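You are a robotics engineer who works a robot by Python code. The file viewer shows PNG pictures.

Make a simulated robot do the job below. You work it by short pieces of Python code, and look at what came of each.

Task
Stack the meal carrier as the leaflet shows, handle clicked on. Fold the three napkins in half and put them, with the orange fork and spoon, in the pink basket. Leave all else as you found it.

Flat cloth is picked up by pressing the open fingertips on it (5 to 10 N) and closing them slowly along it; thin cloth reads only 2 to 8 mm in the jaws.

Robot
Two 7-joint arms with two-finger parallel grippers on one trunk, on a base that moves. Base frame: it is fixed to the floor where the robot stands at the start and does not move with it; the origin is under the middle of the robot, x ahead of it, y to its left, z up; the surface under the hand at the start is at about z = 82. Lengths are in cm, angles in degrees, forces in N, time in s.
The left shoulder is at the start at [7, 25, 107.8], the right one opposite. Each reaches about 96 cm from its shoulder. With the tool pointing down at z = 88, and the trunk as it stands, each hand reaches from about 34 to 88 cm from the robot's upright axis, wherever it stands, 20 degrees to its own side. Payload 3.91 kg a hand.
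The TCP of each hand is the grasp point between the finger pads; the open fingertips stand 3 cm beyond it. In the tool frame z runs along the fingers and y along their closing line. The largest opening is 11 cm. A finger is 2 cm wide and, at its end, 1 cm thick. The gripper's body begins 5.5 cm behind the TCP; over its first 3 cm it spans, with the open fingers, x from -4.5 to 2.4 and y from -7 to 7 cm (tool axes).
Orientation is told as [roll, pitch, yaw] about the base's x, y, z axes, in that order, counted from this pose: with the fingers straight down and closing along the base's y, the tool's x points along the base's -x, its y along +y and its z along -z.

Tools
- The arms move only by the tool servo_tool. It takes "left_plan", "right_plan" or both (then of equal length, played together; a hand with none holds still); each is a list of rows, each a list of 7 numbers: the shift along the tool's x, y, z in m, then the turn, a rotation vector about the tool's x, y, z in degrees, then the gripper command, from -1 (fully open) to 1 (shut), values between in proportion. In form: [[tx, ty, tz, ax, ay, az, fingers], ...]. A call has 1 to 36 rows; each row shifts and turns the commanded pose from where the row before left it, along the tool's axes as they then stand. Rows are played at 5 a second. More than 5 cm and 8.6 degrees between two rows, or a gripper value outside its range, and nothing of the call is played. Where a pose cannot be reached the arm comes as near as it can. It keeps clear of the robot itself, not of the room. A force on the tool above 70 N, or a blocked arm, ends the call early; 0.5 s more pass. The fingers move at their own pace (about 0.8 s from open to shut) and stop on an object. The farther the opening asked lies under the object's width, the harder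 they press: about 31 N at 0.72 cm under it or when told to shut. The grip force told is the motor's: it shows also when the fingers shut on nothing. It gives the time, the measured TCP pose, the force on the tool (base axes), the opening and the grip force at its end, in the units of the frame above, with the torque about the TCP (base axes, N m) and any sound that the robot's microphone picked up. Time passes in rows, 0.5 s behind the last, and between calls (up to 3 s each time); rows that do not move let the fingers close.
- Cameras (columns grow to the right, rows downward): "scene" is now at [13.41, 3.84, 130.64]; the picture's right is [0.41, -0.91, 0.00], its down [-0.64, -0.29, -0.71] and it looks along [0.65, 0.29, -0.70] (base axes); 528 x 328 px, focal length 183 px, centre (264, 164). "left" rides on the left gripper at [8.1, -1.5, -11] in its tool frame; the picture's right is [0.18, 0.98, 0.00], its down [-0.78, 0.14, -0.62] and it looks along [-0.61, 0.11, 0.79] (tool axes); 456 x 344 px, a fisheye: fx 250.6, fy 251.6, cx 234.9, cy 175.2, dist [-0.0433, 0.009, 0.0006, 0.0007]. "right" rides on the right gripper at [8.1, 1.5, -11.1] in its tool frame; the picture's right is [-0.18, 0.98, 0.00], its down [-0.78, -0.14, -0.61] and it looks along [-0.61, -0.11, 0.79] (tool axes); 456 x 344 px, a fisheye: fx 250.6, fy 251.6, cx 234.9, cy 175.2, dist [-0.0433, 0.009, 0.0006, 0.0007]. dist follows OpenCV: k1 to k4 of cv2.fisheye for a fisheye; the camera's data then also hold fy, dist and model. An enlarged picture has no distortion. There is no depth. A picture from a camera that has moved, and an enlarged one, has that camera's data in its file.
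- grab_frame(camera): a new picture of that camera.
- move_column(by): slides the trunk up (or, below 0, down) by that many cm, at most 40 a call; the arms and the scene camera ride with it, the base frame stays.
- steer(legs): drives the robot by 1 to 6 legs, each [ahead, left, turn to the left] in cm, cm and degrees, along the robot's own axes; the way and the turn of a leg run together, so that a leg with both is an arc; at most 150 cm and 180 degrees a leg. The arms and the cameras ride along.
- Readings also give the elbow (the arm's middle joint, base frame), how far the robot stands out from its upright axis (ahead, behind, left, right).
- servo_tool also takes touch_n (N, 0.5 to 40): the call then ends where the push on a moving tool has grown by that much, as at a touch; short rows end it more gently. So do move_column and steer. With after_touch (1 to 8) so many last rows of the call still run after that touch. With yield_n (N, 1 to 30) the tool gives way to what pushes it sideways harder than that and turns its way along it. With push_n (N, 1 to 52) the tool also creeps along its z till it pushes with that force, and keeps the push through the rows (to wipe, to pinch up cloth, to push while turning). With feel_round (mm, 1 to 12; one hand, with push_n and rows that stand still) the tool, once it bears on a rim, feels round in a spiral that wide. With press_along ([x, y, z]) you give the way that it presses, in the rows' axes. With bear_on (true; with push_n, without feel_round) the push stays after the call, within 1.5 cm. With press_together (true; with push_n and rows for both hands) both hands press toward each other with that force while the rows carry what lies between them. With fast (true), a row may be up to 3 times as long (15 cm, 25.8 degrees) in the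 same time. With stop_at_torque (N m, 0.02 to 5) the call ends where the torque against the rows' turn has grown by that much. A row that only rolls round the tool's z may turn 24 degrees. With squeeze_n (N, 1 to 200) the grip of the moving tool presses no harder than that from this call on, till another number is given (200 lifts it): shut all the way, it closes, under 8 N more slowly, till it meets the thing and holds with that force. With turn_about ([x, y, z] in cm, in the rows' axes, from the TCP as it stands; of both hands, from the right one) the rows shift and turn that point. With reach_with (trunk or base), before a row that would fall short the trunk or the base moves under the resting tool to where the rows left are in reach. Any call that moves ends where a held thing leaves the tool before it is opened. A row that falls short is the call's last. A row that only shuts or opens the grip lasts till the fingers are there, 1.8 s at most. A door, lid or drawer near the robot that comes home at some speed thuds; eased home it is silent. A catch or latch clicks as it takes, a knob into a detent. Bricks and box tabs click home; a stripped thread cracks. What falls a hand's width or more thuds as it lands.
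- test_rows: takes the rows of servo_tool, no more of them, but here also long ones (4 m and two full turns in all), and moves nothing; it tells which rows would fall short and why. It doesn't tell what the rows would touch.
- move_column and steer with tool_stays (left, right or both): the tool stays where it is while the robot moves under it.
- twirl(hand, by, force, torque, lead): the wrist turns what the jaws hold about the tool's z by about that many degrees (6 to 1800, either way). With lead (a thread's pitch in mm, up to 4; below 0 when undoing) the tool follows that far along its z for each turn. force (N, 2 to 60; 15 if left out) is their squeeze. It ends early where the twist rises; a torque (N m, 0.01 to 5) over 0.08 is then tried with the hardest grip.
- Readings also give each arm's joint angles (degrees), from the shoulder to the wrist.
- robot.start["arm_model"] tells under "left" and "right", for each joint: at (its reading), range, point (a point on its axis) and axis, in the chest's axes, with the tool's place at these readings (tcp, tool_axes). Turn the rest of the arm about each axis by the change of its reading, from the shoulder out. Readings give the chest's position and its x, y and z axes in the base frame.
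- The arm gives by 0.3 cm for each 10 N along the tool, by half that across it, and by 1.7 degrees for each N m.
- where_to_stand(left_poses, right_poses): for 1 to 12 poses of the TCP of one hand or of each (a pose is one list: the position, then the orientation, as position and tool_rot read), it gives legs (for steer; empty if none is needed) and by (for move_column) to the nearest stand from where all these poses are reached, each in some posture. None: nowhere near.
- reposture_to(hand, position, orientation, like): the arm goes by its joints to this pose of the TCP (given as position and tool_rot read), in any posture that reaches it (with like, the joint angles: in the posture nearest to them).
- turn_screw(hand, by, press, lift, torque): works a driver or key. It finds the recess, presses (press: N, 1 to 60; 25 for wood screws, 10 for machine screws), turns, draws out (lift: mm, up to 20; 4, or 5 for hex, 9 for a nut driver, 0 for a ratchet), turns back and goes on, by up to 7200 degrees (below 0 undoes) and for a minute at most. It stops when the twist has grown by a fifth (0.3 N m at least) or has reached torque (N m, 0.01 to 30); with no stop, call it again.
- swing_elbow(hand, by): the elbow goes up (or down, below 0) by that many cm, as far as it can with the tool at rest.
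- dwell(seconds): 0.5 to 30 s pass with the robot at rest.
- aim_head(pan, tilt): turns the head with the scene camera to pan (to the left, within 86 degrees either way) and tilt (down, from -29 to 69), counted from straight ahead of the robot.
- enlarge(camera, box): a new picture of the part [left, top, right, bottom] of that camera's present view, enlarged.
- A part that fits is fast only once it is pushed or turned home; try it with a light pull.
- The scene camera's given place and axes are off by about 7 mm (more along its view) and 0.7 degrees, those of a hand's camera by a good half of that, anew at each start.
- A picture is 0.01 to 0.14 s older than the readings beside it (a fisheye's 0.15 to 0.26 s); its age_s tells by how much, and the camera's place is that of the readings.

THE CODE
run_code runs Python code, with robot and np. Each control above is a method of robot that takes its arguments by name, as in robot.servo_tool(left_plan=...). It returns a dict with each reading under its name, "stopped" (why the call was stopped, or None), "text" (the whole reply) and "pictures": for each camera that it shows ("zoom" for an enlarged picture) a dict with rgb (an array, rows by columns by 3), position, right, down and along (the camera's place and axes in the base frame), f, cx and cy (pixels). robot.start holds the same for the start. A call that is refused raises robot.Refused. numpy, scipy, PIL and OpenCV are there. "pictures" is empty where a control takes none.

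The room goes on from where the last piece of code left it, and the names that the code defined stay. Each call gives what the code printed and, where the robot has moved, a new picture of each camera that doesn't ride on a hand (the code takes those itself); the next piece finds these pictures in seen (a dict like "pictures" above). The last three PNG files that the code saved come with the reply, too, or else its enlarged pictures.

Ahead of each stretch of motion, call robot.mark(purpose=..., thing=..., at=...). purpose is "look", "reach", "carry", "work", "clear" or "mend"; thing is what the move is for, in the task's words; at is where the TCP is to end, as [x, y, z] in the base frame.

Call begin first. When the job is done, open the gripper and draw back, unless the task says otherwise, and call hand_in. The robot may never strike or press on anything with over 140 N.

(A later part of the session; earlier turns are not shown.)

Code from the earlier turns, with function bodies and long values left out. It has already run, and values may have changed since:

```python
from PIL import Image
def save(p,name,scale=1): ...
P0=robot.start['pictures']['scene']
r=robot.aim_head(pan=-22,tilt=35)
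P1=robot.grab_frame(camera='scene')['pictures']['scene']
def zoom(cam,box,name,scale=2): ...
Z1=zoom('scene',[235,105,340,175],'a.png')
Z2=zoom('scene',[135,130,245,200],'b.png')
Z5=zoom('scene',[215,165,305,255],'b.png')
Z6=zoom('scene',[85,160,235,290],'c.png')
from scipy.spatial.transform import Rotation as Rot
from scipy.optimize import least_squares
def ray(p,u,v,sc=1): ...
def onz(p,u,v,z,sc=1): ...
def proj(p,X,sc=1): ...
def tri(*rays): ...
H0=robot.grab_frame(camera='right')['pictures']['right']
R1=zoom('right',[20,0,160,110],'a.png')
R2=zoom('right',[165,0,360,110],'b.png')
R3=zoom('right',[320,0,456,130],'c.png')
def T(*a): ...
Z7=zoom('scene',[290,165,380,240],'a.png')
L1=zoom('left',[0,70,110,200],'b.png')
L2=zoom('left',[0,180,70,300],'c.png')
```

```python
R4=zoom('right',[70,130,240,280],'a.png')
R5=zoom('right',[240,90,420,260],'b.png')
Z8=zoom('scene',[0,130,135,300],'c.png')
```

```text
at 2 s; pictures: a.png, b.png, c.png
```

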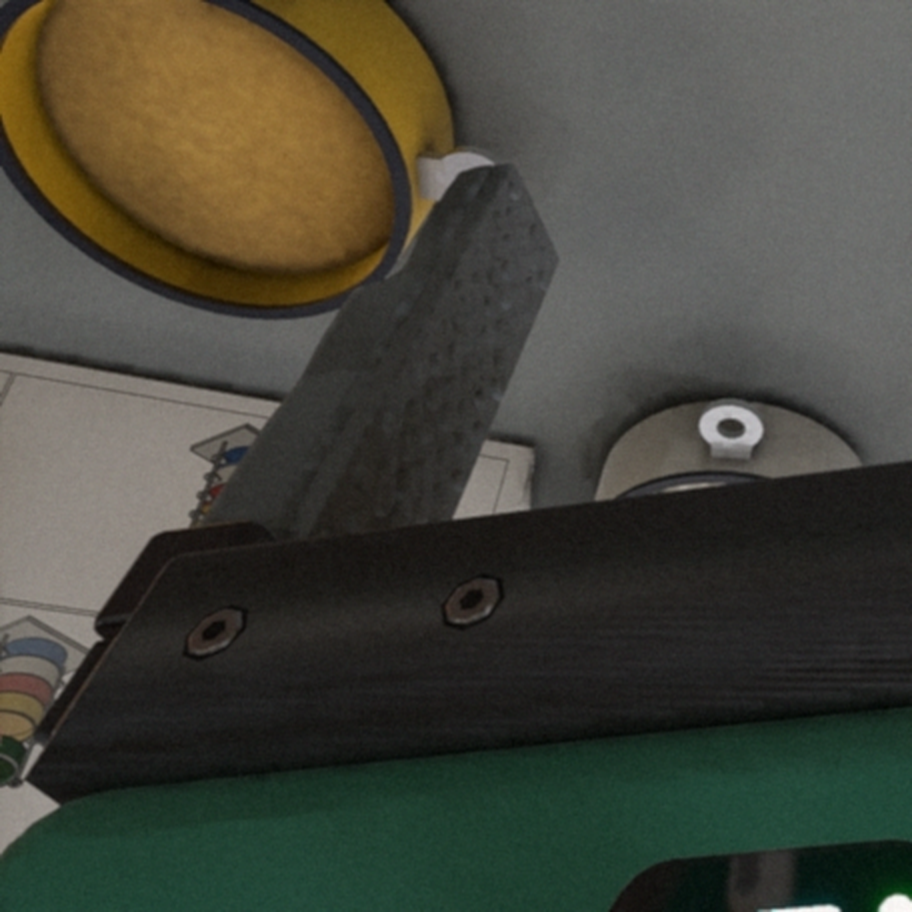

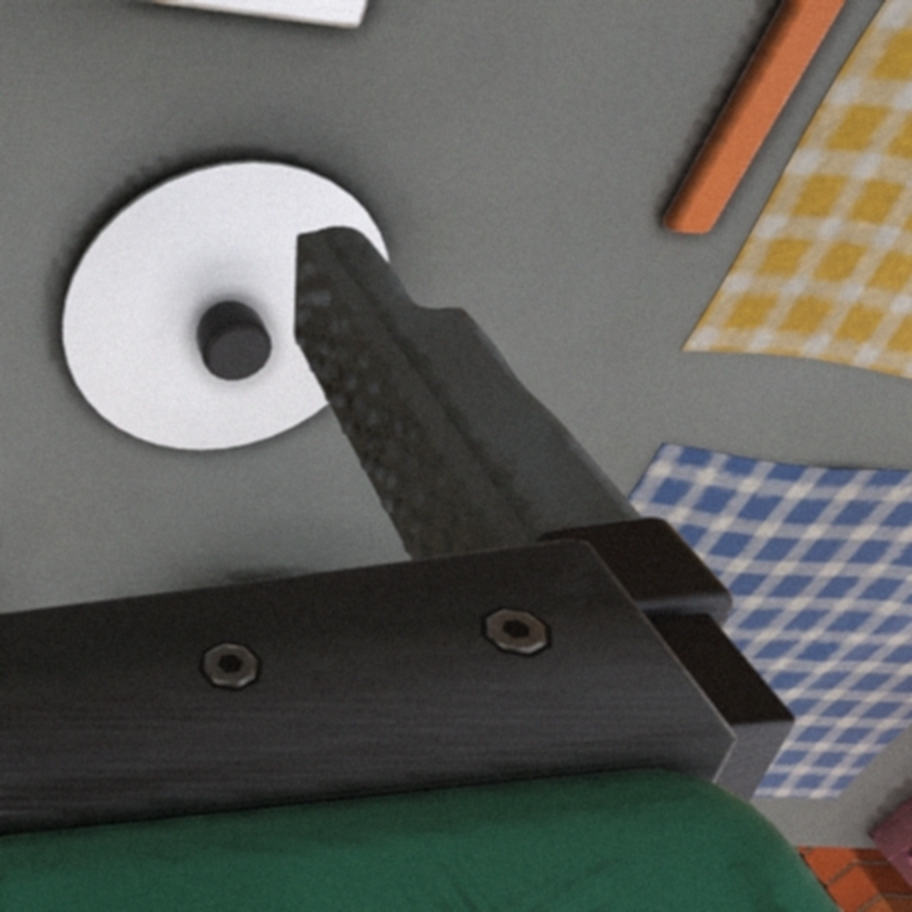

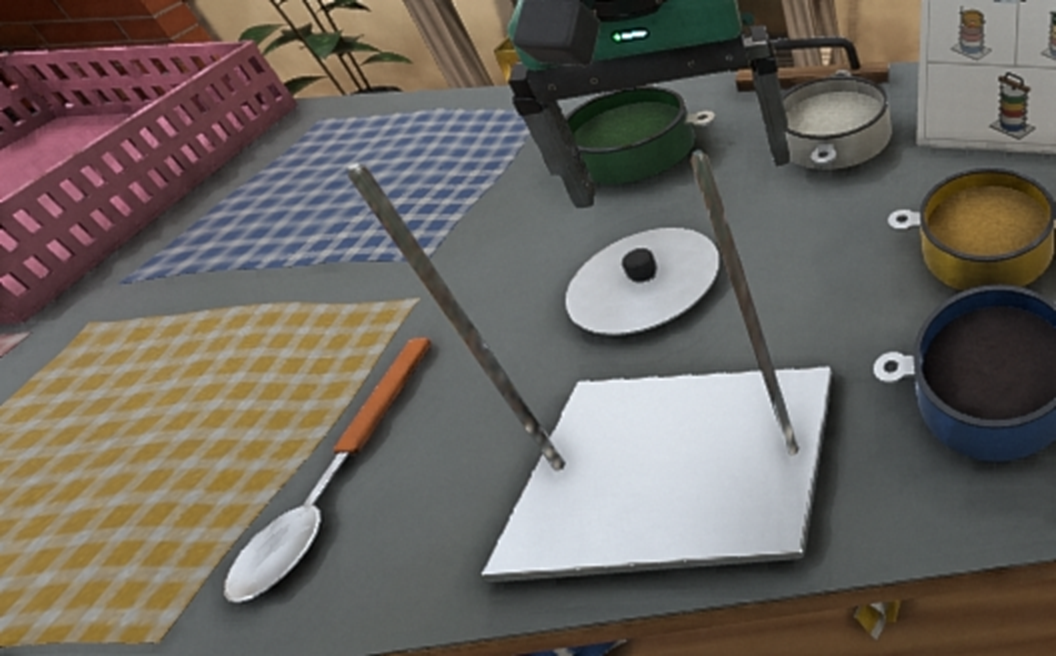

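```python
R0=np.diag([-1.,1,-1])
def Rtool(rpy): return Rot.from_euler('xyz',rpy,degrees=True).as_matrix()@R0
st=r  # reading after the head move
def corr(p,c):
    B=np.c_[p['right'],p['down'],p['along']]
    B2=B@Rot.from_rotvec(np.radians(c[3:6])).as_matrix()
    q=dict(p);q['position']=np.array(p['position'])+B@c[:3];q['right'],q['down'],q['along']=B2.T
    return q
OBS=[]  # (name,cam,pic,u,v)
def ob(n,*a):
    for cam,p,u,v in a: OBS.append((n,cam,p,u,v))
S,Rr,Ll='scene','right','left'
ob('pFR',(S,Z6,806,329),(Rr,R2,91,520),(Ll,L1,143,550))
ob('pFL',(S,Z6,477,348),(Rr,R2,655,594),(Ll,L1,700,724))
ob('pNL',(S,Z6,352,601),(Rr,R2,853,10),(Ll,L1,709,467))
ob('pNR',(S,Z6,771,571))
ob('rodRb',(S,Z6,758,438),(Rr,R2,138,256),(Ll,L1,133,420))
ob('rodLb',(S,Z6,452,457),(Rr,R2,688,342),(Ll,L1,651,602))
ob('rodRt',(S,Z6,633,49),(Rr,R1,330,350))
ob('rodLt',(S,Z6,185,68))
ob('blueL',(S,Z5,315,437),(Rr,R1,806,719))
ob('blueR',(S,Z5,714,403),(Rr,R1,456,684))
ob('knob',(S,Z6,554,186),(Rr,R5,237,350))
ob('yelR',(S,Z5,660,156),(Rr,H0,106,279))
ob('yelL',(S,Z5,337,158),(Ll,L2,117,105))
ob('whiteN',(S,Z2,746,375),(Rr,R4,731,428),(Ll,L2,469,312))
ob('redN',(S,Z7,489,509),(Rr,R1,105,587))
ob('napY_FR',(S,Z6,270,238),(Rr,R5,682,351))
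ob('s1',(S,Z2,88,212),(Rr,R5,516,630));ob('s2',(S,Z2,190,195),(Rr,R5,230,664))
ob('s3',(S,Z2,427,155),(Rr,R4,472,600));ob('s4',(S,Z2,518,140),(Rr,R4,215,632))
ob('f1',(Rr,R5,298,236));ob('f2',(Rr,R5,296,340));ob('f3',(Rr,R4,513,167));ob('f4',(Rr,R4,557,263))
names=sorted({o[0] for o in OBS})
TR=np.array(st['right_position']);RR=Rtool(st['right_tool_rot'])
init={}
for n in names:
    rs=[ray(o[2],o[3],o[4],2) for o in OBS if o[0]==n]
    init[n]=tri(*rs)[0] if len(rs)>1 else rs[0][0]+rs[0][1]*(16 if n[0]=='f' else 50)
def unpack(x):
    C={S:x[:6],Rr:x[6:12],Ll:x[12:18]}
    return C,{n:x[18+3*i:21+3*i] for i,n in enumerate(names)}
def res(x):
    C,Pn=unpack(x);e=[]
    for n,cam,p,u,v in OBS:
        sg=2.0 if n[0]!='f' else 4
        e+=list((proj(corr(p,C[cam]),Pn[n],2)[0]-[u,v])/sg)
    e+=list(C[S][:3]/.5)+list(C[S][3:]/.45)+list(C[Rr][:3]/.25)+list(C[Rr][3:]/.3)+list(C[Ll][:3]/.4)+list(C[Ll][3:]/.4)
    zs=[Pn[k][2] for k in('pFR','pFL','pNL','pNR','rodRb','rodLb')];e+=[(a-np.mean(zs))/.08 for a in zs]
    e+=list((Pn['rodRt']-Pn['rodRb'])[:2]/.1)+list((Pn['rodLt']-Pn['rodLb'])[:2]/.1)
    zs=[Pn[k][2] for k in('blueL','blueR','yelL','yelR','whiteN','redN')];e+=[(a-np.mean(zs))/.1 for a in zs]
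    t={k:RR.T@(Pn[k]-TR) for k in('s1','s2','s3','s4','f1','f2','f3','f4')}
    for a,b in(('s1','s4'),('s2','s3')): e+=list((t[a]-t[b]*[1,-1,1])/.03)
    e+=[(t['s1'][0]-t['s2'][0])/.03,(t['s1'][2]-t['s2'][2])/.03]
    for k,sx,sy in(('f1',1,1),('f2',-1,1),('f3',1,-1),('f4',-1,-1)):
        e+=[(t[k][1]-sy*5.5)/.05,(t[k][2]-3)/.1,(t[k][0]*sx-t['f1'][0])/.05]
    return np.array(e)
x0=np.r_[np.zeros(18),np.concatenate([init[n] for n in names])]
sol=least_squares(res,x0,loss='soft_l1')
C,Pn=unpack(sol.x);print(C);print(sol.cost)
for n in names: print(n,Pn[n], RR.T@(Pn[n]-TR) if n[0] in 'sf' else '',[ (proj(corr(p,C[cam]),Pn[n],2)[0]-[u,v]).round(0).tolist() for m,cam,p,u,v in OBS if m==n])
```

```text
{'scene': array([ 0.27, -0.07,  1.98, -0.39, -0.04, -0.25]), 'right': array([ 0.22, -0.26,  0.18, -0.05,  0.04,  0.25]), 'left': array([ 0.25,  0.16,  0.19, -0.08,  0.01,  0.87])}
16.778545083179107
blueL [49.75 -7.65 85.6 ]  [[-1.0, 0.0], [-1.0, 1.0]]
blueR [ 45.35 -23.26  85.63]  [[0.0, -0.0], [0.0, -0.0]]
f1 [ 57.06   8.21 101.08] [0.95 5.51 3.01] [[-1.0, 1.0]]
f2 [ 58.97   8.21 101.09] [-0.95  5.51  2.99] [[-1.0, -0.0]]
f3 [ 57.01  -2.8  101.07] [ 0.95 -5.5   2.98] [[0.0, -1.0]]
f4 [ 58.9   -2.82 101.06] [-0.95 -5.51  2.98] [[2.0, -0.0]]
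knob [69.44 10.55 85.14]  [[-0.0, 0.0], [-0.0, 0.0]]
napY_FR [75.28 29.54 81.65]  [[0.0, 0.0], [0.0, 0.0]]
pFL [59.43 15.15 82.71]  [[-1.0, 1.0], [-0.0, -0.0], [-1.0, 1.0]]
pFR [53.57 -3.41 82.72]  [[0.0, 0.0], [0.0, -1.0], [-0.0, 1.0]]
pNL [46.26 19.29 82.63]  [[0.0, 0.0], [0.0, -1.0], [-1.0, 4.0]]
pNR [40.23  0.53 82.74]  [[0.0, 0.0]]
redN [ 39.63 -35.17  85.57]  [[-0.0, -1.0], [0.0, -1.0]]
rodLb [52.38 15.61 82.91]  [[0.0, -1.0], [-1.0, 0.0], [3.0, -3.0]]
rodLt [ 52.39  15.6  109.5 ]  [[-0.0, 0.0]]
rodRb [47.5   0.17 82.78]  [[1.0, -1.0], [1.0, 1.0], [0.0, -4.0]]
rodRt [ 47.53   0.16 109.57]  [[0.0, -0.0], [0.0, -0.0]]
s1 [ 55.83   7.31 110.21] [ 2.23  4.63 -6.12] [[0.0, -0.0], [0.0, 1.0]]
s2 [ 55.82   5.22 110.2 ] [ 2.23  2.54 -6.12] [[0.0, -0.0], [0.0, 0.0]]
s3 [ 55.8    0.14 110.19] [ 2.22 -2.54 -6.13] [[-0.0, 0.0], [-0.0, -0.0]]
s4 [ 55.79  -1.95 110.2 ] [ 2.22 -4.63 -6.14] [[0.0, -0.0], [0.0, -1.0]]
whiteN [78.04 -7.2  85.63]  [[0.0, 0.0], [0.0, 1.0], [-0.0, -1.0]]
yelL [ 65.36 -12.51  85.6 ]  [[-0.0, 0.0], [-0.0, 0.0]]
yelR [ 59.48 -27.52  85.64]  [[0.0, 1.0], [1.0, 2.0]]
at 2 s; pictures: none, as the robot has not moved
```

```python
CAL=C
def cs(p): return corr(p,CAL['scene'])
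def cr(p): return corr(p,CAL['right'])
def cl(p): return corr(p,CAL['left'])
# rim of blue / yellow from Z5 : outer extreme points
def circfit(P):
    P=np.array(P)[:,:2];A=np.c_[2*P,np.ones(len(P))];s=np.linalg.lstsq(A,(P**2).sum(1),rcond=None)[0]
    return s[:2],np.sqrt(s[2]+s[:2]@s[:2])
for z_ in (86,86.4,86.8):
    print(z_,'blue',circfit([onz(cs(Z5),u,v,z_,2) for u,v in[(359,425),(676,425),(517,284),(517,552),(400,325),(640,330),(400,515),(640,510)]]),
      'yel',circfit([onz(cs(Z5),u,v,z_,2) for u,v in[(370,155),(627,155),(498,62),(498,238)]]))
print('mid blue',(Pn['blueL']+Pn['blueR'])/2,'mid yel',(Pn['yelL']+Pn['yelR'])/2)
print('blue bottom front',onz(cs(Z5),517,615,81.9,2))
print('red far ear',onz(cs(Z7),321,184,85.6,2),'white far',onz(cs(Z2),790,182,85.6,2),'green R',onz(cs(Z2),455,286,85.6,2))
print('handle bar bottom front',onz(cs(Z2),539,221,81.9,2),onz(cs(Z2),905,198,81.9,2))
print('table front',[onz(cs(P1),u,v,81.9,2) for u,v in[(0,625),(400,570),(785,518)]],'back',[onz(cs(Z2),u,v,81.9,2) for u,v in[(950,150),(500,175)]])
print('leaflet',onz(cs(Z1),62,586,81.9,2),onz(cs(Z1),965,632,81.9,2))
print('fork',onz(cs(Z7),510,116,82.8,2),onz(cs(Z7),607,263,82.8,2),onz(cs(Z7),738,450,82.3,2))
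print('lid',circfit([onz(cs(Z6),u,v,82.6,2) for u,v in[(461,243),(661,188),(598,147),(525,286)]]))
def mkz(base,box):
    k=min(528/(box[2]-box[0]),328/(box[3]-box[1]));q=dict(base);q['f']=base['f']*k
    q['cx']=(264-(box[0]+box[2])/2)*k+264;q['cy']=(164-(box[1]+box[3])/2)*k+164;return q
ZB=mkz(P0,[140,50,340,200])
for n,pts in dict(yellow=[(224,260),(327,188),(239,143),(143,190)],blue=[(329,179),(400,126),(320,97),(250,133)],red=[(222,139),(160,106),(145,180)],basketbot=[(223,132),(314,88),(157,103)],greenears=[(401,138),(474,163)]).items():
    print(n,[onz(cs(ZB),u,v,85.6 if n=='greenears' else 81.9) for u,v in pts])
```

```text
86 blue (array([ 47.91, -15.63]), np.float64(6.495275420303547)) yel (array([ 63.05, -20.26]), np.float64(6.465669691176157))
86.4 blue (array([ 47.62, -15.53]), np.float64(6.437584188601123)) yel (array([ 62.63, -20.12]), np.float64(6.4082414184507845))
86.8 blue (array([ 47.34, -15.43]), np.float64(6.379892956899058)) yel (array([ 62.21, -19.98]), np.float64(6.3508131457256605))
mid blue [ 47.55 -15.46  85.61] mid yel [ 62.42 -20.02  85.62]
blue bottom front [ 41.84 -13.29  81.9 ]
red far ear [ 55.36 -38.97  85.6 ] white far [ 93.63 -11.9   85.6 ] green R [89.88  4.28 85.6 ]
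handle bar bottom front [100.78   0.62  81.9 ] [ 96.04 -18.04  81.9 ]
table front [array([49.02, 43.22, 81.9 ]), array([38.66,  2.81, 81.9 ]), array([ 26.09, -45.8 ,  81.9 ])] back [array([100.23, -21.63,  81.9 ]), array([106.54,   2.29,  81.9 ])]
leaflet [ 81.06 -17.94  81.9 ] [ 62.38 -55.98  81.9 ]
fork [ 58.56 -52.03  82.8 ] [ 49.26 -49.55  82.8 ] [ 40.03 -47.77  82.3 ]
lid (array([69.57, 10.61]), np.float64(6.38894129820987))
yellow [array([49.55, 36.57, 81.9 ]), array([74.64, 29.17, 81.9 ]), array([81.96, 54.28, 81.9 ]), array([58.84, 61.74, 81.9 ])]
blue [array([77.62, 30.03, 81.9 ]), array([105.19,  23.16,  81.9 ]), array([111.7 ,  47.41,  81.9 ]), array([86.94, 54.4 , 81.9 ])]
red [array([81.82, 58.82, 81.9 ]), array([89.16, 83.06, 81.9 ]), array([61.64, 63.71, 81.9 ])]
basketbot [array([84.65, 60.45, 81.9 ]), array([116.27,  51.32,  81.9 ]), array([90.21, 84.94, 81.9 ])]
greenears [array([93.1 , 19.99, 85.6 ]), array([89.75,  4.16, 85.6 ])]
at 2 s; pictures: none, as the robot has not moved
```

```python
AM=robot.start['arm_model']
def fk(hand,q,chestp,chestR):
    m=AM[hand];Rm=np.eye(3);t=np.zeros(3);pts=[]
    for i in range(7):
        p=np.array(m['point'][i]);a=np.array(m['axis'][i]);a=a/np.linalg.norm(a)
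        pts.append(Rm@p+t)
        Ri=Rot.from_rotvec(a*np.radians(q[i]-m['at'][i])).as_matrix()
        t=t+Rm@(p-Ri@p);Rm=Rm@Ri
    tcp=Rm@np.array(m['tcp'])+t;Rt=Rm@np.array(m['tool_axes']).T
    return chestR@tcp+chestp,chestR@Rt,np.array([chestR@p+chestp for p in pts])
cp=np.array(st['chest position']);cR=np.array(st['chest axes']).T
print(fk('right',st['right_joint angles'],cp,cR))
def Ry(yaw,pitch=0,roll=0): return Rtool([roll,pitch,yaw])
def rows_from(poses,p0,Rp):
    rows=[];p=np.array(p0,float);Rc=Rp
    for P,Rn,g in poses:
        d=Rc.T@(np.array(P)-p)/100;rv=np.degrees(Rot.from_matrix(Rc.T@Rn).as_rotvec())
        rows.append([*map(float,d),*map(float,rv),float(g)]);p=np.array(P,float);Rc=Rn
    return rows
t=robot.test_rows(right_plan=rows_from([([58,-12,112],Ry(-50),-1),([41.6,-13.8,100],Ry(-105.7),-1),([41.6,-13.8,88],Ry(-105.7),-1),([41.6,-13.8,116],Ry(-105.7),-1),([44,9.8,116],Ry(-107.7),-1),([44,9.8,88.7],Ry(-107.7),-1)],TR,RR))
print(t)
for P in ([87.6,-3.6,88,0,0,-17],[85.4,13.4,88,0,0,-102],[99.6,-9,88,0,0,-104]):
    print(robot.where_to_stand(right_poses=[P]))
print(robot.where_to_stand(right_poses=[[87.6,-3.6,88,0,0,-17],[85.4,13.4,88,0,0,-102],[44,9.8,88.7,0,0,-107],[41.6,-13.8,88,0,0,-105]]))
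# food level
for z_ in (84,84.5,85): print(z_,circfit([onz(cs(Z5),u,v,z_,2) for u,v in[(517,322),(420,355),(615,355),(378,425),(659,425)]]))
print('inner rim',circfit([onz(cs(Z5),u,v,86.5,2) for u,v in[(370,425),(665,425),(517,294),(517,538)]]))
```

```text
(array([ 57.64,   2.54, 104.2 ]), array([[-1.  ,  0.  , -0.  ],
       [ 0.  ,  1.  ,  0.01],
       [ 0.  ,  0.01, -1.  ]]), array([[  7.  , -17.44, 107.78],
       [  7.  , -25.  , 107.77],
       [ 18.33, -27.68, 110.66],
       [ 45.18, -31.98, 117.64],
       [ 50.44, -21.4 , 119.73],
       [ 57.7 ,   2.44, 123.2 ],
       [ 57.68,   2.47, 117.7 ]]))
{'stopped': None, 'text': 'every row is in reach', 'every row is in reach': '', 'pictures': {}}
{'stopped': None, 'text': 'legs: [[7.5, 7.5, 0.0], [0.0, 0.0, 30.0]]\nby: 0.0', 'legs': [[7.5, 7.5, 0.0], [0.0, 0.0, 30.0]], 'by': 0.0, 'pictures': {}}
{'stopped': None, 'text': 'legs: [[7.5, 15.0, 0.0], [0.0, 0.0, 30.0]]\nby: 0.0', 'legs': [[7.5, 15.0, 0.0], [0.0, 0.0, 30.0]], 'by': 0.0, 'pictures': {}}
{'stopped': None, 'text': 'legs: [[7.5, 0.0, 0.0], [0.0, 0.0, 60.0]]\nby: 0.0', 'legs': [[7.5, 0.0, 0.0], [0.0, 0.0, 60.0]], 'by': 0.0, 'pictures': {}}
{'stopped': None, 'text': 'legs: [[7.5, 7.5, 0.0], [0.0, 0.0, 60.0]]\nby: -30.0', 'legs': [[7.5, 7.5, 0.0], [0.0, 0.0, 60.0]], 'by': -30.0, 'pictures': {}}
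84 (array([ 48.08, -15.66]), np.float64(5.868529066674625))
84.5 (array([ 47.74, -15.54]), np.float64(5.8061440308353465))
85 (array([ 47.39, -15.41]), np.float64(5.743758994995587))
inner rim (array([ 47.56, -15.52]), np.float64(5.856107599862718))
at 2 s; pictures: scene
```

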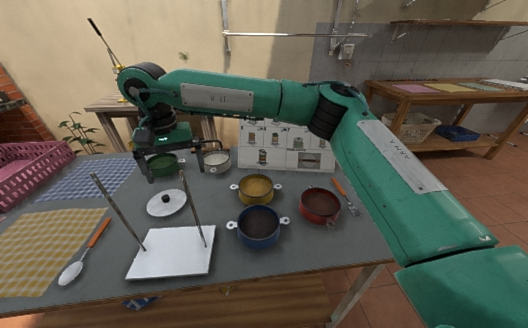

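```python
RODS=[np.array([47.53,0.16]),np.array([52.39,15.6])]
def chest(x,y,h,dz): return np.array([x+0.58,y+.25,107.74+dz]),Rot.from_euler('z',h,degrees=True).as_matrix()
def ik(hand,P,Rt,cp,cR,q0,ez=None,w=0.002):
    lo,hi=np.array(AM[hand]['range']).T
    def f(q):
        p,Rr_,pts=fk(hand,q,cp,cR)
        e=list(p-P)+list(np.degrees(Rot.from_matrix(Rr_@Rt.T).as_rotvec())*.5)+list((q-q0)*w)
        if ez is not None:e.append((pts[3][2]-ez)*.3)
        return e
    s=least_squares(f,np.clip(q0,lo+1,hi-1),bounds=(lo,hi));p,Rr_,pts=fk(hand,s.x,cp,cR)
    return s.x,np.linalg.norm(s.fun[:6]),pts
def rodclear(pts,top=109.6):
    best=99
    for a,b in((pts[1],pts[3]),(pts[3],pts[5])):
        for t in np.linspace(0,1,40):
            p=a+(b-a)*t
            for rd in RODS:
                best=min(best,np.hypot(np.linalg.norm(p[:2]-rd),max(0,p[2]-top)))
    return best
def track(hand,poses,q0,cp,cR,P0_,Rs):
    q=np.array(q0,float);out=[];P0_=np.array(P0_,float)
    for P,Rt in poses:
        rv=Rot.from_matrix(Rs.T@Rt).as_rotvec()
        for t in np.linspace(0,1,7)[1:]:
            q,e,pts=ik(hand,P0_+(np.array(P)-P0_)*t,Rs@Rot.from_rotvec(rv*t).as_matrix(),cp,cR,q)
        out.append((q,e,pts));P0_=np.array(P,float);Rs=Rt
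    return out
q0=np.array(st['right_joint angles'])
for stance in [(0,0,0,0),(0,0,0,15),(0,0,0,25),(5,2,20,15),(5,2,20,25),(8,14,15,20)]:
    cp_,cR_=chest(*stance);print(stance)
    for ez in (100,110,120,130,140):
        q,e,pts=ik('right',np.array([44,9.8,88.7]),Ry(-107.7),cp_,cR_,np.array([90,20,-80,100,-80,90,0.]),ez)
        print('  ',ez,q.round(0),round(e,2),pts[3].round(0),'clear',round(rodclear(pts),1))
```

```text
(0, 0, 0, 0)
   100 [ 78.   5. -79. 104. -99. 103.  25.] 0.0 [ 46. -26. 100.] clear 2.9
   110 [ 93.   6. -93. 104. -87.  86.  26.] 0.0 [ 47. -27. 110.] clear 2.7
   120 [ 108.    3. -108.  104.  -75.   70.   23.] 0.0 [ 45. -25. 120.] clear 3.5
   130 [ 125.   -5. -124.  104.  -55.   51.   13.] 0.0 [ 40. -20. 130.] clear 6.2
   140 [ 145.  -23. -142.  104.  -10.   35.  -21.] 0.24 [ 29.  -8. 137.] clear 9.3
(0, 0, 0, 15)
   100 [  55.    5.  -77.  100. -124.  104.   14.] 0.0 [ 40. -26. 100.] clear 4.5
   110 [  71.    6.  -94.  100. -109.   87.   22.] 0.0 [ 45. -27. 110.] clear 3.2
   120 [  87.    3. -110.  100.  -97.   71.   26.] 0.0 [ 47. -25. 120.] clear 3.1
   130 [ 102.   -5. -125.  100.  -82.   53.   26.] 0.0 [ 46. -20. 130.] clear 5.2
   140 [ 120.  -23. -145.  100.  -47.   28.    8.] 0.02 [ 39.  -8. 140.] clear 8.6
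(0, 0, 0, 25)
   100 [  34.    1.  -65.   92. -148.  105.   -3.] 0.0 [ 30. -24. 100.] clear 6.9
   110 [  55.    6.  -90.   92. -125.   88.   14.] 0.0 [ 40. -27. 110.] clear 4.5
   120 [  72.    3. -109.   92. -109.   72.   23.] 0.0 [ 45. -25. 120.] clear 3.5
   130 [  88.   -5. -127.   92.  -94.   53.   27.] 0.0 [ 47. -20. 130.] clear 5.2
   140 [ 103.  -21. -147.   92.  -69.   30.   22.] 0.05 [ 43.  -9. 140.] clear 8.2
(5, 2, 20, 15)
   100 [  50.   28.  -75.  123. -122.  104.   34.] 0.0 [ 53. -25. 100.] clear 1.1
   110 [  69.   29.  -95.  123. -113.   88.   43.] 0.0 [ 58. -24. 110.] clear 0.4
   120 [  87.   25. -113.  123. -106.   71.   49.] 0.0 [ 60. -21. 120.] clear 2.1
   130 [ 102.   16. -130.  123. -100.   54.   53.] 0.0 [ 60. -15. 130.] clear 5.0
   140 [ 118.   -0. -146.  123.  -91.   29.   57.] 0.0 [ 54.  -5. 140.] clear 8.1
(5, 2, 20, 25)
   100 [  27.   24.  -62.  115. -144.  104.   17.] 0.0 [ 42. -26. 100.] clear 4.0
   110 [  51.   29.  -89.  115. -129.   88.   34.] 0.0 [ 53. -26. 110.] clear 1.2
   120 [  71.   26. -111.  115. -119.   72.   45.] 0.0 [ 58. -22. 120.] clear 1.8
   130 [  88.   16. -131.  115. -112.   54.   54.] 0.0 [ 60. -15. 130.] clear 5.1
   140 [ 101.    2. -147.  115. -108.   35.   64.] 0.15 [ 58.  -6. 139.] clear 8.0
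(8, 14, 15, 20)
   100 [  30.   38.  -66.  132. -136.  104.   20.] 0.0 [ 44. -26. 100.] clear 3.5
   110 [  55.   42.  -93.  132. -126.   88.   34.] 0.0 [ 53. -26. 110.] clear 1.2
   120 [  78.   37. -117.  132. -121.   72.   45.] 0.0 [ 58. -22. 120.] clear 1.8
   130 [  96.   26. -137.  132. -119.   55.   56.] 0.0 [ 61. -14. 130.] clear 5.2
   140 [ 105.   15. -147.  132. -119.   42.   65.] 0.47 [ 61.  -7. 136.] clear 7.6
at 2 s; pictures: none, as the robot has not moved
```

```python
FC=(RODS[0]+RODS[1])/2;ax=(RODS[1]-RODS[0]);print(FC,np.linalg.norm(ax),np.degrees(np.arctan2(ax[1],ax[0])))
ax/=np.linalg.norm(ax);nn=np.array([ax[1],-ax[0]])
G=np.r_[FC+6.14*nn,88.7];print(G)
for stance in [(0,0,0,0),(0,0,0,8),(0,0,0,15),(6,0,20,0),(6,0,20,10),(6,0,35,0),(6,0,35,10)]:
    cp_,cR_=chest(*stance);print(stance)
    for ez in (110,118,126,134):
        q,e,pts=ik('right',G,Ry(-107.5),cp_,cR_,np.array([90,20,-80,100,-80,90,0.]),ez)
        print('  ',ez,q.round(0),round(e,2),pts[3].round(0),'clear',round(rodclear(pts),1))
# shelf / base
Z9=zoom('scene',[150,255,400,328],'a.png')
R6=zoom('right',[120,0,330,30],'b.png')
```

```text
[49.96  7.88] 16.18682180046472 72.5277267053313
[55.82  6.04 88.7 ]
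(0, 0, 0, 0)
   110 [ 93.  10. -94.  89. -87.  86.   7.] 0.0 [ 47. -30. 110.] clear 6.6
   118 [ 106.    7. -110.   89.  -73.   73.    4.] 0.0 [ 46. -28. 118.] clear 6.3
   126 [ 119.    0. -127.   89.  -55.   59.   -3.] 0.0 [ 43. -23. 126.] clear 5.9
   134 [ 132.  -14. -147.   90.  -22.   45.  -24.] 0.13 [ 37. -14. 132.] clear 5.6
(0, 0, 0, 8)
   110 [ 82.  10. -92.  88. -98.  87.   6.] 0.0 [ 47. -30. 110.] clear 6.6
   118 [  94.    8. -107.   88.  -85.   74.    6.] 0.0 [ 47. -28. 118.] clear 6.6
   126 [ 106.    2. -124.   88.  -70.   59.    3.] 0.0 [ 46. -25. 126.] clear 6.5
   134 [ 120.  -11. -144.   88.  -40.   42.  -12.] 0.0 [ 42. -16. 134.] clear 6.6
(0, 0, 0, 15)
   110 [  71.    9.  -88.   85. -108.   87.    3.] 0.0 [ 45. -29. 110.] clear 6.2
   118 [  84.    8. -105.   85.  -95.   74.    6.] 0.0 [ 47. -28. 118.] clear 6.6
   126 [  96.    3. -121.   85.  -80.   60.    5.] 0.0 [ 47. -25. 126.] clear 6.8
   134 [ 109.   -9. -141.   85.  -56.   43.   -3.] 0.0 [ 45. -18. 134.] clear 7.1
(6, 0, 20, 0)
   110 [ 94.  37. -95. 117. -88.  86.  28.] 0.0 [ 60. -31. 110.] clear 8.9
   118 [ 108.   34. -112.  117.  -81.   73.   26.] 0.0 [ 59. -29. 118.] clear 8.8
   126 [ 122.   27. -128.  117.  -72.   59.   23.] 0.0 [ 57. -26. 126.] clear 8.5
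   134 [ 134.   15. -145.  117.  -55.   43.   12.] 0.0 [ 52. -20. 134.] clear 8.2
(6, 0, 20, 10)
   110 [  76.   36.  -90.  115. -103.   87.   26.] 0.0 [ 60. -31. 110.] clear 8.8
   118 [  91.   34. -108.  115.  -96.   74.   29.] 0.0 [ 61. -29. 118.] clear 9.0
   126 [ 105.   29. -124.  115.  -88.   60.   29.] 0.0 [ 60. -26. 126.] clear 9.1
   134 [ 117.   18. -140.  115.  -78.   44.   27.] 0.0 [ 58. -20. 134.] clear 9.1
(6, 0, 35, 0)
   110 [ 96.  57. -97. 129. -89.  86.  34.] 0.0 [ 64. -30. 110.] clear 9.4
   118 [ 116.   53. -121.  129.  -83.   74.   33.] 0.0 [ 63. -29. 118.] clear 9.3
   126 [ 131.   45. -140.  129.  -77.   60.   30.] 0.0 [ 61. -26. 126.] clear 9.1
   134 [ 137.   39. -147.  129.  -72.   53.   28.] 0.4 [ 59. -23. 130.] clear 8.9
(6, 0, 35, 10)
   110 [  70.   57.  -85.  126. -105.   87.   32.] 0.0 [ 63. -30. 110.] clear 9.3
   118 [  92.   55. -110.  126. -100.   74.   35.] 0.0 [ 65. -28. 118.] clear 9.5
   126 [ 110.   48. -132.  126.  -95.   61.   37.] 0.0 [ 65. -25. 126.] clear 9.6
   134 [ 121.   39. -147.  126.  -90.   48.   38.] 0.11 [ 63. -20. 133.] clear 9.6
at 2 s; pictures: a.png, b.png
```

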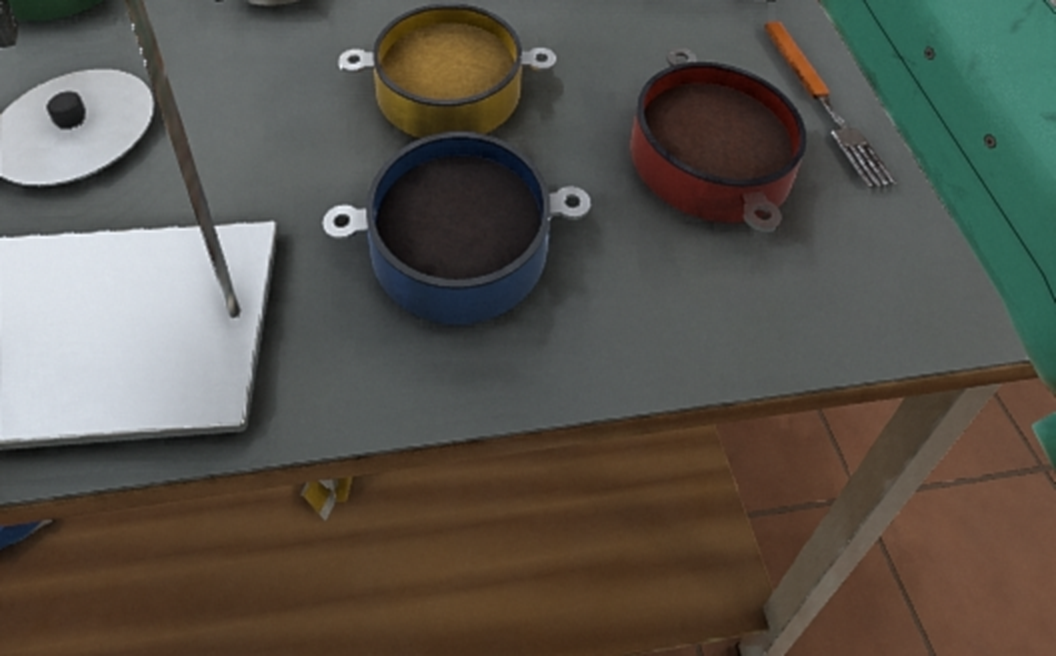

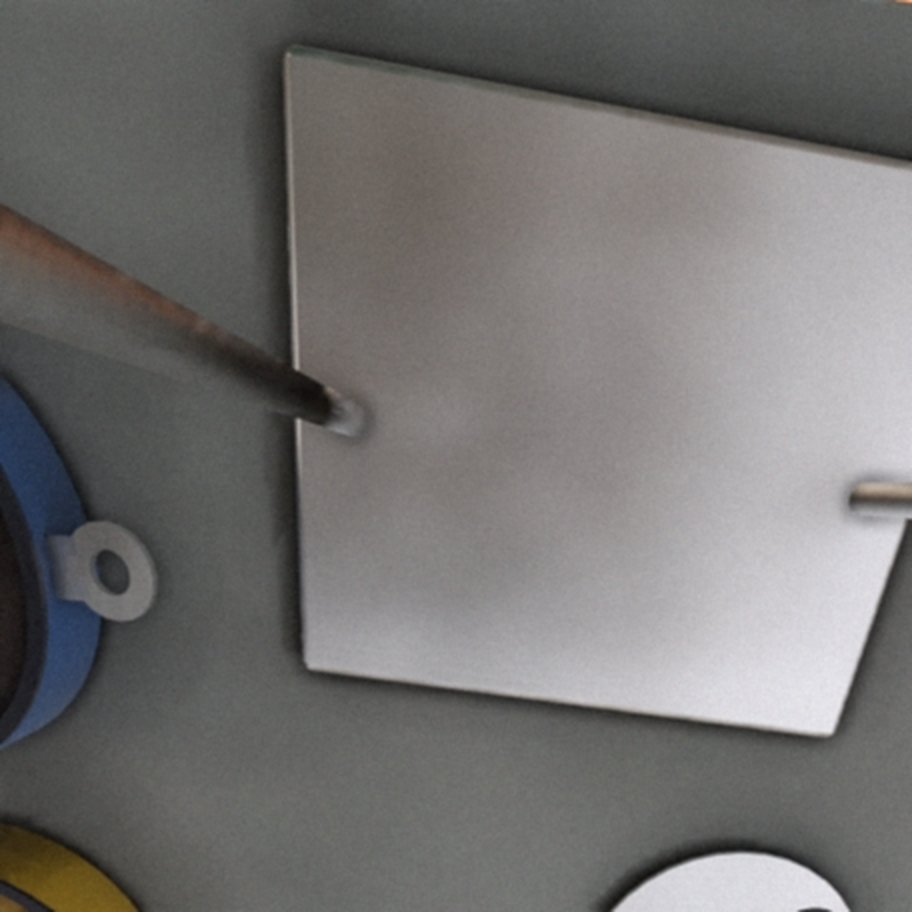

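```python
cp_,cR_=chest(6.1,0.4,35,0)
seq=[('start',TR,RR),('blue',[53.5,-17.1,88],Ry(-105.7)),('up',[53.5,-17.1,117],Ry(-105.7)),('over',[55.8,6,117],Ry(-107.5)),('in',[55.8,6,88.7],Ry(-107.5)),('over',[55.8,6,100],Ry(-107.5)),
('white',[87.6,-3.6,88],Ry(-16.8)),('over',[55.8,6,117],Ry(-107.5)),('redup',[49,-31,105],Ry(-13.6)),('red',[49,-31,88],Ry(-13.6)),('yel',[68.1,-22.3,88],Ry(-111.4)),('green near',[85.4,13.4,88],Ry(-102)),('green far',[97.5,10.8,88],Ry(-102)),('lid',[69.5,10.6,86],Ry(-107)),('handle',[99.6,-9,89],Ry(-104)),('hover',[50,7.9,120],Ry(-107.5)),('fork',[54,-51,85],Ry(15))]
q=np.array([96,57,-97,129,-89,86,-70.])
out=track('right',[(p,R_) for n,p,R_ in seq],q,cp_,cR_,TR,RR)
for (n,_,_),(q,e,pts) in zip(seq,out): print(n,q.round(0),round(e,2),pts[3].round(0),round(rodclear(pts),1))
```

```text
start [110.  62. -87. 124. -70. 102. -80.] 0.0 [ 62. -33. 115.] 16.8
blue [ 92. 103. -93. 144. -91.  90.   2.] 0.66 [ 43. -53. 107.] 18.6
up [ 30. 115.   9. 125. -46. 108.  -2.] 0.0 [ 42. -50. 123.] 26.6
over [-11. 146.  33. 112. -34.  80.   3.] 0.0 [ 45. -29. 141.] 26.0
in [-38. 147.  25. 129. -67.  45.  24.] 0.0 [ 57. -21. 133.] 8.9
over [-26. 142.  31. 126. -53.  61.  15.] 0.0 [ 53. -27. 136.] 13.7
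white [ -59.  128.   37.   78.  -64.   69. -115.] 0.0 [ 63. -28. 120.] 22.2
over [-11. 146.  33. 112. -34.  80.   2.] 0.0 [ 45. -29. 141.] 26.0
redup [  78.  133.  -51.  138.  -61.  104. -120.] 0.0 [ 23. -56. 114.] 26.6
red [  73.  135.  -85.  144.  -88.   77. -122.] 0.7 [ 23. -55. 115.] 26.6
yel [ 72. 100. -76. 120. -89.  86. -13.] 0.0 [ 45. -51. 110.] 26.6
green near [ 82.  41. -77.  69. -98.  95. -16.] 0.0 [ 66. -18. 104.] 17.4
green far [  87.   27.  -79.   26. -100.   92.  -44.] 0.0 [ 66.  -8. 106.] 12.0
lid [ 77.  52. -77. 104. -97.  95.  13.] 0.0 [ 65. -26. 102.] 17.8
handle [ 85.  49. -77.  42. -99.  94. -49.] 0.0 [ 66. -24. 106.] 20.1
hover [119.  44. -72. 113. -53. 114.  43.] 0.0 [ 63. -23. 123.] 20.4
fork [  67.  138.  -94.  121.  -90.   66. -172.] 4.25 [ 21. -54. 119.] 26.6
at 2 s; pictures: none, as the robot has not moved
```

```python
for stance in [(7,4,10,10),(7,4,10,15),(7.5,6,8,12)]:
    cp_,cR_=chest(*stance);print(stance)
    out=track('right',[(p,R_) for n,p,R_ in seq[:12]],np.array([96,27,-97,100,-89,86,-90.]),cp_,cR_,TR,RR)
    for (n,_,_),(q,e,pts) in zip(seq,out): print('  ',n,q.round(0),round(e,2),pts[3].round(0),round(rodclear(pts),1))
```

```text
(7, 4, 10, 10)
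   start [ 99.  35. -93. 114. -81.  89. -91.] 0.0 [ 55. -34. 123.] 17.0
   blue [  85.   66. -105.  129. -103.   77.    1.] 0.0 [ 43. -51. 116.] 18.3
   up [114.  64. -86. 124. -66. 105.  -0.] 0.0 [ 42. -51. 126.] 32.1
   over [112.  29. -88. 108. -67.  96.  18.] 0.0 [ 54. -31. 131.] 26.7
   in [  90.   28. -106.  112.  -96.   76.   23.] 0.0 [ 57. -30. 117.] 8.5
   over [ 99.  29. -98. 114. -84.  83.  22.] 0.0 [ 57. -31. 123.] 13.0
   white [  85.   20.  -99.   49.  -86.   79. -124.] 0.0 [ 58. -25. 114.] 24.0
   over [117.  29. -94. 108. -65.  92.  16.] 0.0 [ 53. -31. 134.] 27.2
   redup [ 107.   93.  -94.  135.  -82.  100. -114.] 0.0 [ 25. -59. 118.] 34.4
   red [  91.   91. -112.  133. -105.   75. -113.] 0.0 [ 26. -59. 117.] 31.2
   yel [  89.   61. -106.  104.  -94.   75.  -16.] 0.0 [ 45. -49. 117.] 30.5
   green near [ 84.  -1. -99.  31. -86.  80. -36.] 0.0 [ 57. -10. 113.] 12.7
(7, 4, 10, 15)
   start [ 96.  35. -96. 114. -87.  85. -91.] 0.0 [ 56. -34. 126.] 17.2
   blue [  79.   64. -105.  126. -110.   73.    1.] 0.0 [ 43. -51. 118.] 18.3
   up [107.  66. -86. 128. -72. 101.   0.] 0.0 [ 42. -51. 128.] 32.1
   over [106.  29. -88. 111. -73.  94.  20.] 0.0 [ 56. -31. 133.] 27.1
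   in [  83.   27. -106.  110. -102.   75.   22.] 0.0 [ 57. -30. 118.] 8.5
   over [ 92.  29. -99. 114. -91.  82.  22.] 0.0 [ 57. -31. 124.] 13.2
   white [  81.   19.  -99.   45.  -88.   75. -126.] 0.0 [ 58. -24. 116.] 24.1
   over [110.  29. -93. 111. -71.  90.  19.] 0.0 [ 55. -31. 135.] 27.5
   redup [ 100.   94.  -97.  136.  -88.   93. -114.] 0.0 [ 25. -59. 122.] 34.4
   red [  84.   88. -114.  130. -110.   68. -110.] 0.0 [ 28. -58. 122.] 31.2
   yel [  83.   60. -105.  101.  -98.   70.  -16.] 0.0 [ 46. -49. 120.] 30.5
   green near [ 79.  -4. -98.  24. -88.  77. -39.] 0.0 [ 56.  -8. 115.] 11.9
(7.5, 6, 8, 12)
   start [ 98.  35. -94. 115. -84.  87. -92.] 0.0 [ 54. -34. 124.] 17.0
   blue [  83.   66. -105.  128. -106.   75.   -2.] 0.0 [ 41. -51. 117.] 18.3
   up [111.  65. -86. 126. -69. 104.  -3.] 0.0 [ 40. -50. 127.] 32.1
   over [110.  29. -88. 110. -69.  95.  18.] 0.0 [ 54. -31. 132.] 26.8
   in [  87.   28. -106.  113.  -99.   75.   21.] 0.0 [ 56. -30. 117.] 8.4
   over [ 96.  30. -99. 116. -87.  83.  21.] 0.0 [ 56. -31. 123.] 13.0
   white [  83.   19.  -99.   48.  -87.   77. -126.] 0.0 [ 57. -24. 115.] 23.2
   over [115.  29. -93. 110. -67.  91.  16.] 0.0 [ 53. -31. 135.] 27.3
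   redup [ 104.   93.  -96.  134.  -85.   97. -117.] 0.0 [ 23. -57. 119.] 34.4
   red [  89.   90. -113.  131. -106.   72. -115.] 0.0 [ 26. -57. 119.] 31.2
   yel [  87.   60. -106.  102.  -95.   73.  -18.] 0.0 [ 44. -48. 118.] 30.5
   green near [ 82.  -2. -99.  32. -87.  79. -37.] 0.0 [ 57.  -9. 114.] 12.4
at 2 s; pictures: none, as the robot has not moved
```

```python
def brief(r,h='right'):
    print('t',r.get('t'),'stop',r.get('stopped'))
    for k in ([h] if h!='both' else ['left','right']):
        print(k,r[k+'_position'],r[k+'_tool_rot'],'F',r[k+'_wrist_force'],'M',r[k+'_moment'],'w',r[k+'_grip_width'],r[k+'_gripper_force'],'q',r[k+'_joint angles'],'el',r[k+'_elbow'])
    known=('t:','left_','right_','trunk','stands','chest','head','robot x')
    ex=[l for l in r['text'].split('\n') if not l.startswith(known)]
    print('base',r['robot x, y, heading'],'chest',r['chest position'],ex)
robot.mark(purpose='reach',thing='blue pot',at=[58.0,2.7,104.0])
r=robot.steer(legs=[[7.5,3.5,10]],tool_stays='right');brief(r,'both')
r=robot.move_column(by=10,tool_stays='right');brief(r,'both')
r=robot.aim_head(pan=-20,tilt=44);brief(r)
LAST=r
R2b=zoom('right',[165,0,360,110],'a.png')
R1b=zoom('right',[20,0,160,110],'b.png')
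```

```text
t 3.9 stop None
left [36.56, 52.39, 101.37] [-0.1, -0.3, 10.4] F [0.1, -0.3, 0.4] M [0.03, 0.01, 0.0] w 11.01 0.1 q [7.3, 98.0, 11.5, 128.7, 107.9, -99.0, 40.9] el [3.9, 69.1, 113.89]
right [57.72, 2.59, 104.1] [0.4, 0.1, -0.2] F [-0.4, 0.0, -0.4] M [0.01, -0.05, -0.01] w 11.01 0.1 q [106.0, 34.2, -85.0, 110.1, -72.6, 97.8, -92.1] el [54.1, -34.1, 117.31]
base [7.07, 4.09, 9.9] chest [7.22, 4.24, 107.68] []
t 6.0 stop None
left [36.66, 52.47, 111.32] [-0.1, -0.3, 10.4] F [0.2, -0.1, 0.2] M [0.02, 0.03, 0.0] w 11.01 0.1 q [7.2, 98.1, 11.5, 128.6, 107.9, -99.0, 40.9] el [3.88, 69.1, 123.9]
right [57.81, 2.66, 104.04] [0.3, 0.1, -0.2] F [0.0, -0.1, 0.0] M [0.01, 0.0, 0.0] w 11.01 0.2 q [97.9, 35.2, -90.6, 114.3, -82.5, 90.6, -90.7] el [54.91, -34.59, 122.32]
base [7.07, 4.09, 9.9] chest [7.29, 4.31, 117.65] []
t 7.1 stop None
right [57.81, 2.66, 104.09] [0.3, 0.1, -0.2] F [0.1, 0.0, 0.0] M [0.0, 0.01, 0.0] w 11.01 0.1 q [98.0, 35.2, -90.6, 114.3, -82.5, 90.6, -90.7] el [54.91, -34.6, 122.39]
base [7.07, 4.09, 9.9] chest [7.28, 4.31, 117.65] []
at 7 s; pictures: scene, a.png, b.png
```

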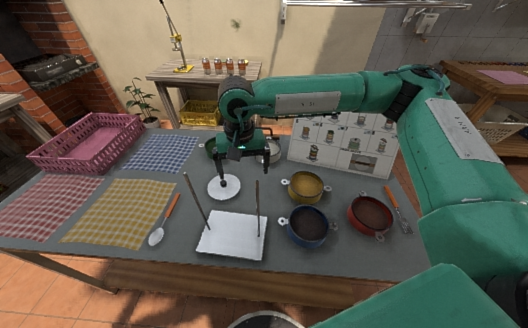

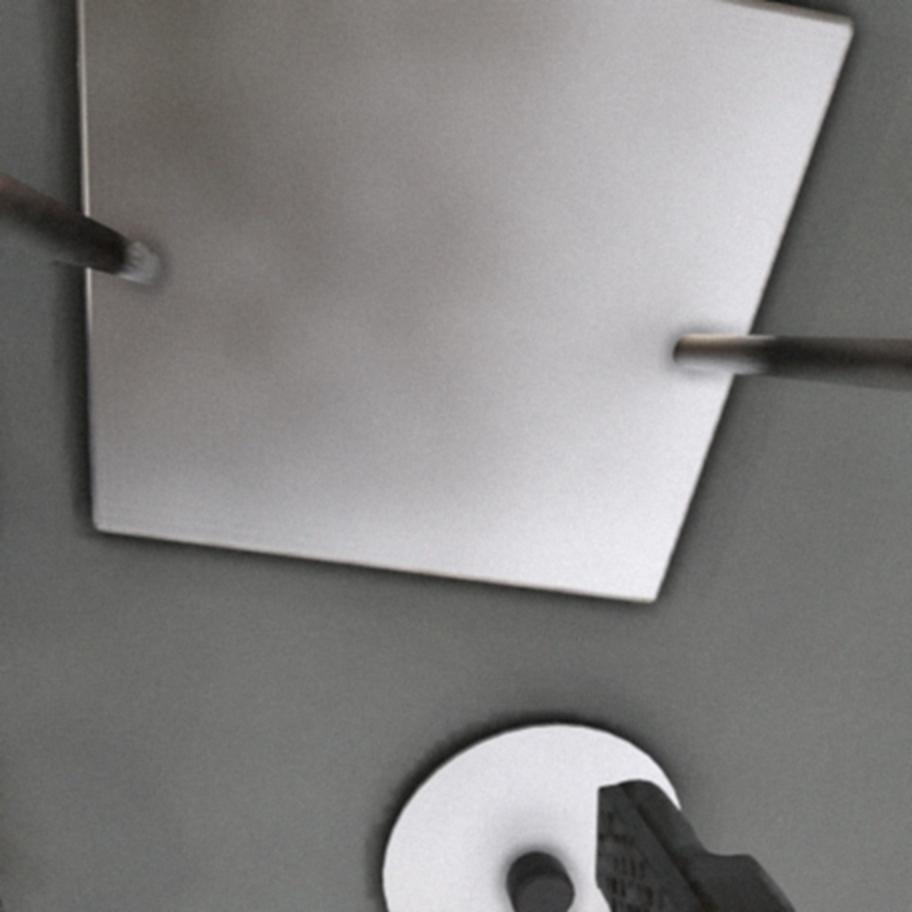

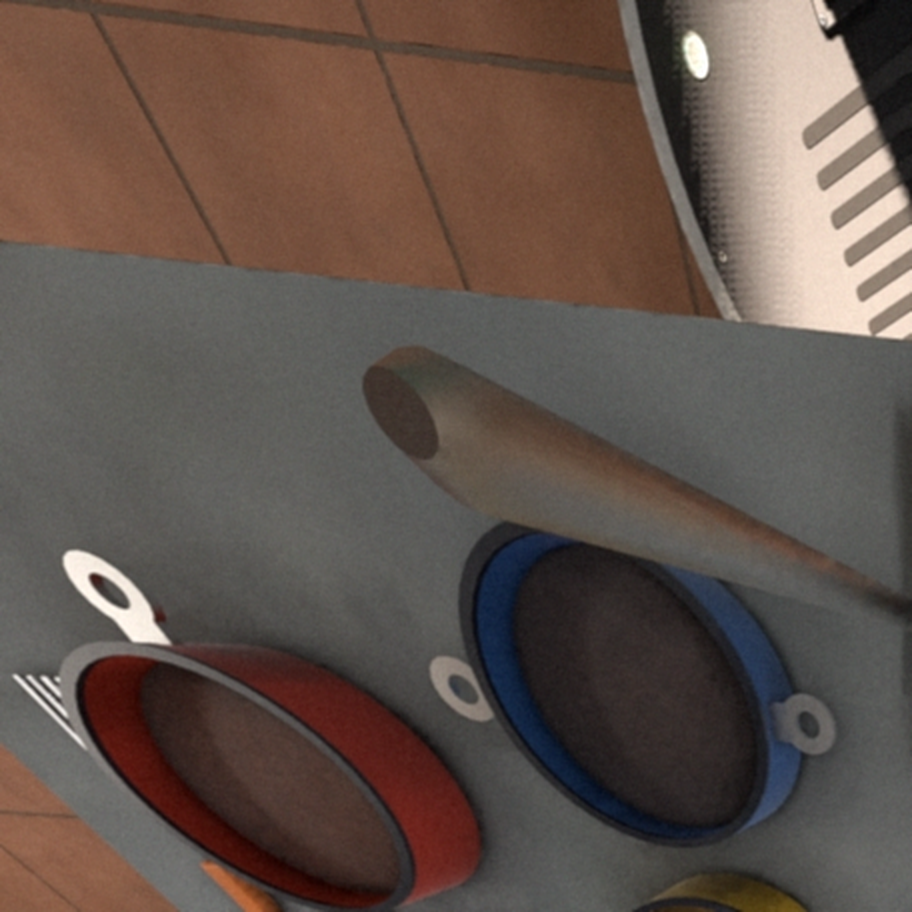

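```python
from PIL import ImageDraw
def overlay(p,pc,pts,name,scale=2,r_=3):
    im=Image.fromarray(p['rgb'].astype('uint8'));im=im.resize((im.width*scale,im.height*scale),Image.LANCZOS);d=ImageDraw.Draw(im)
    for X in np.atleast_2d(pts):
        u,v=proj(pc,X,scale)[0];d.ellipse([u-r_,v-r_,u+r_,v+r_],outline=(255,0,255))
    im.save(name)
for k,p,u,v in(('pFR',R2b,95,527),('pFL',R2b,655,600),('pNL',R2b,852,22),('rodRt',R1b,401,412),('blueL',R1b,810,724)):
    print(k,onz(cr(p),u,v,Pn[k][2],2)-Pn[k])
S1=zoom('scene',[175,165,345,270],'a.png');overlay(S1,cs(S1),[Pn[k] for k in names],'a.png')
S2=zoom('scene',[0,105,205,255],'b.png')
S3=zoom('scene',[280,95,405,185],'c.png')
```

```text
pFR [0.1  0.02 0.  ]
pFL [0.07 0.03 0.  ]
pNL [ 0.06 -0.    0.  ]
rodRt [0.05 0.12 0.  ]
blueL [0.07 0.13 0.  ]
at 7 s; pictures: a.png, b.png, c.png
```

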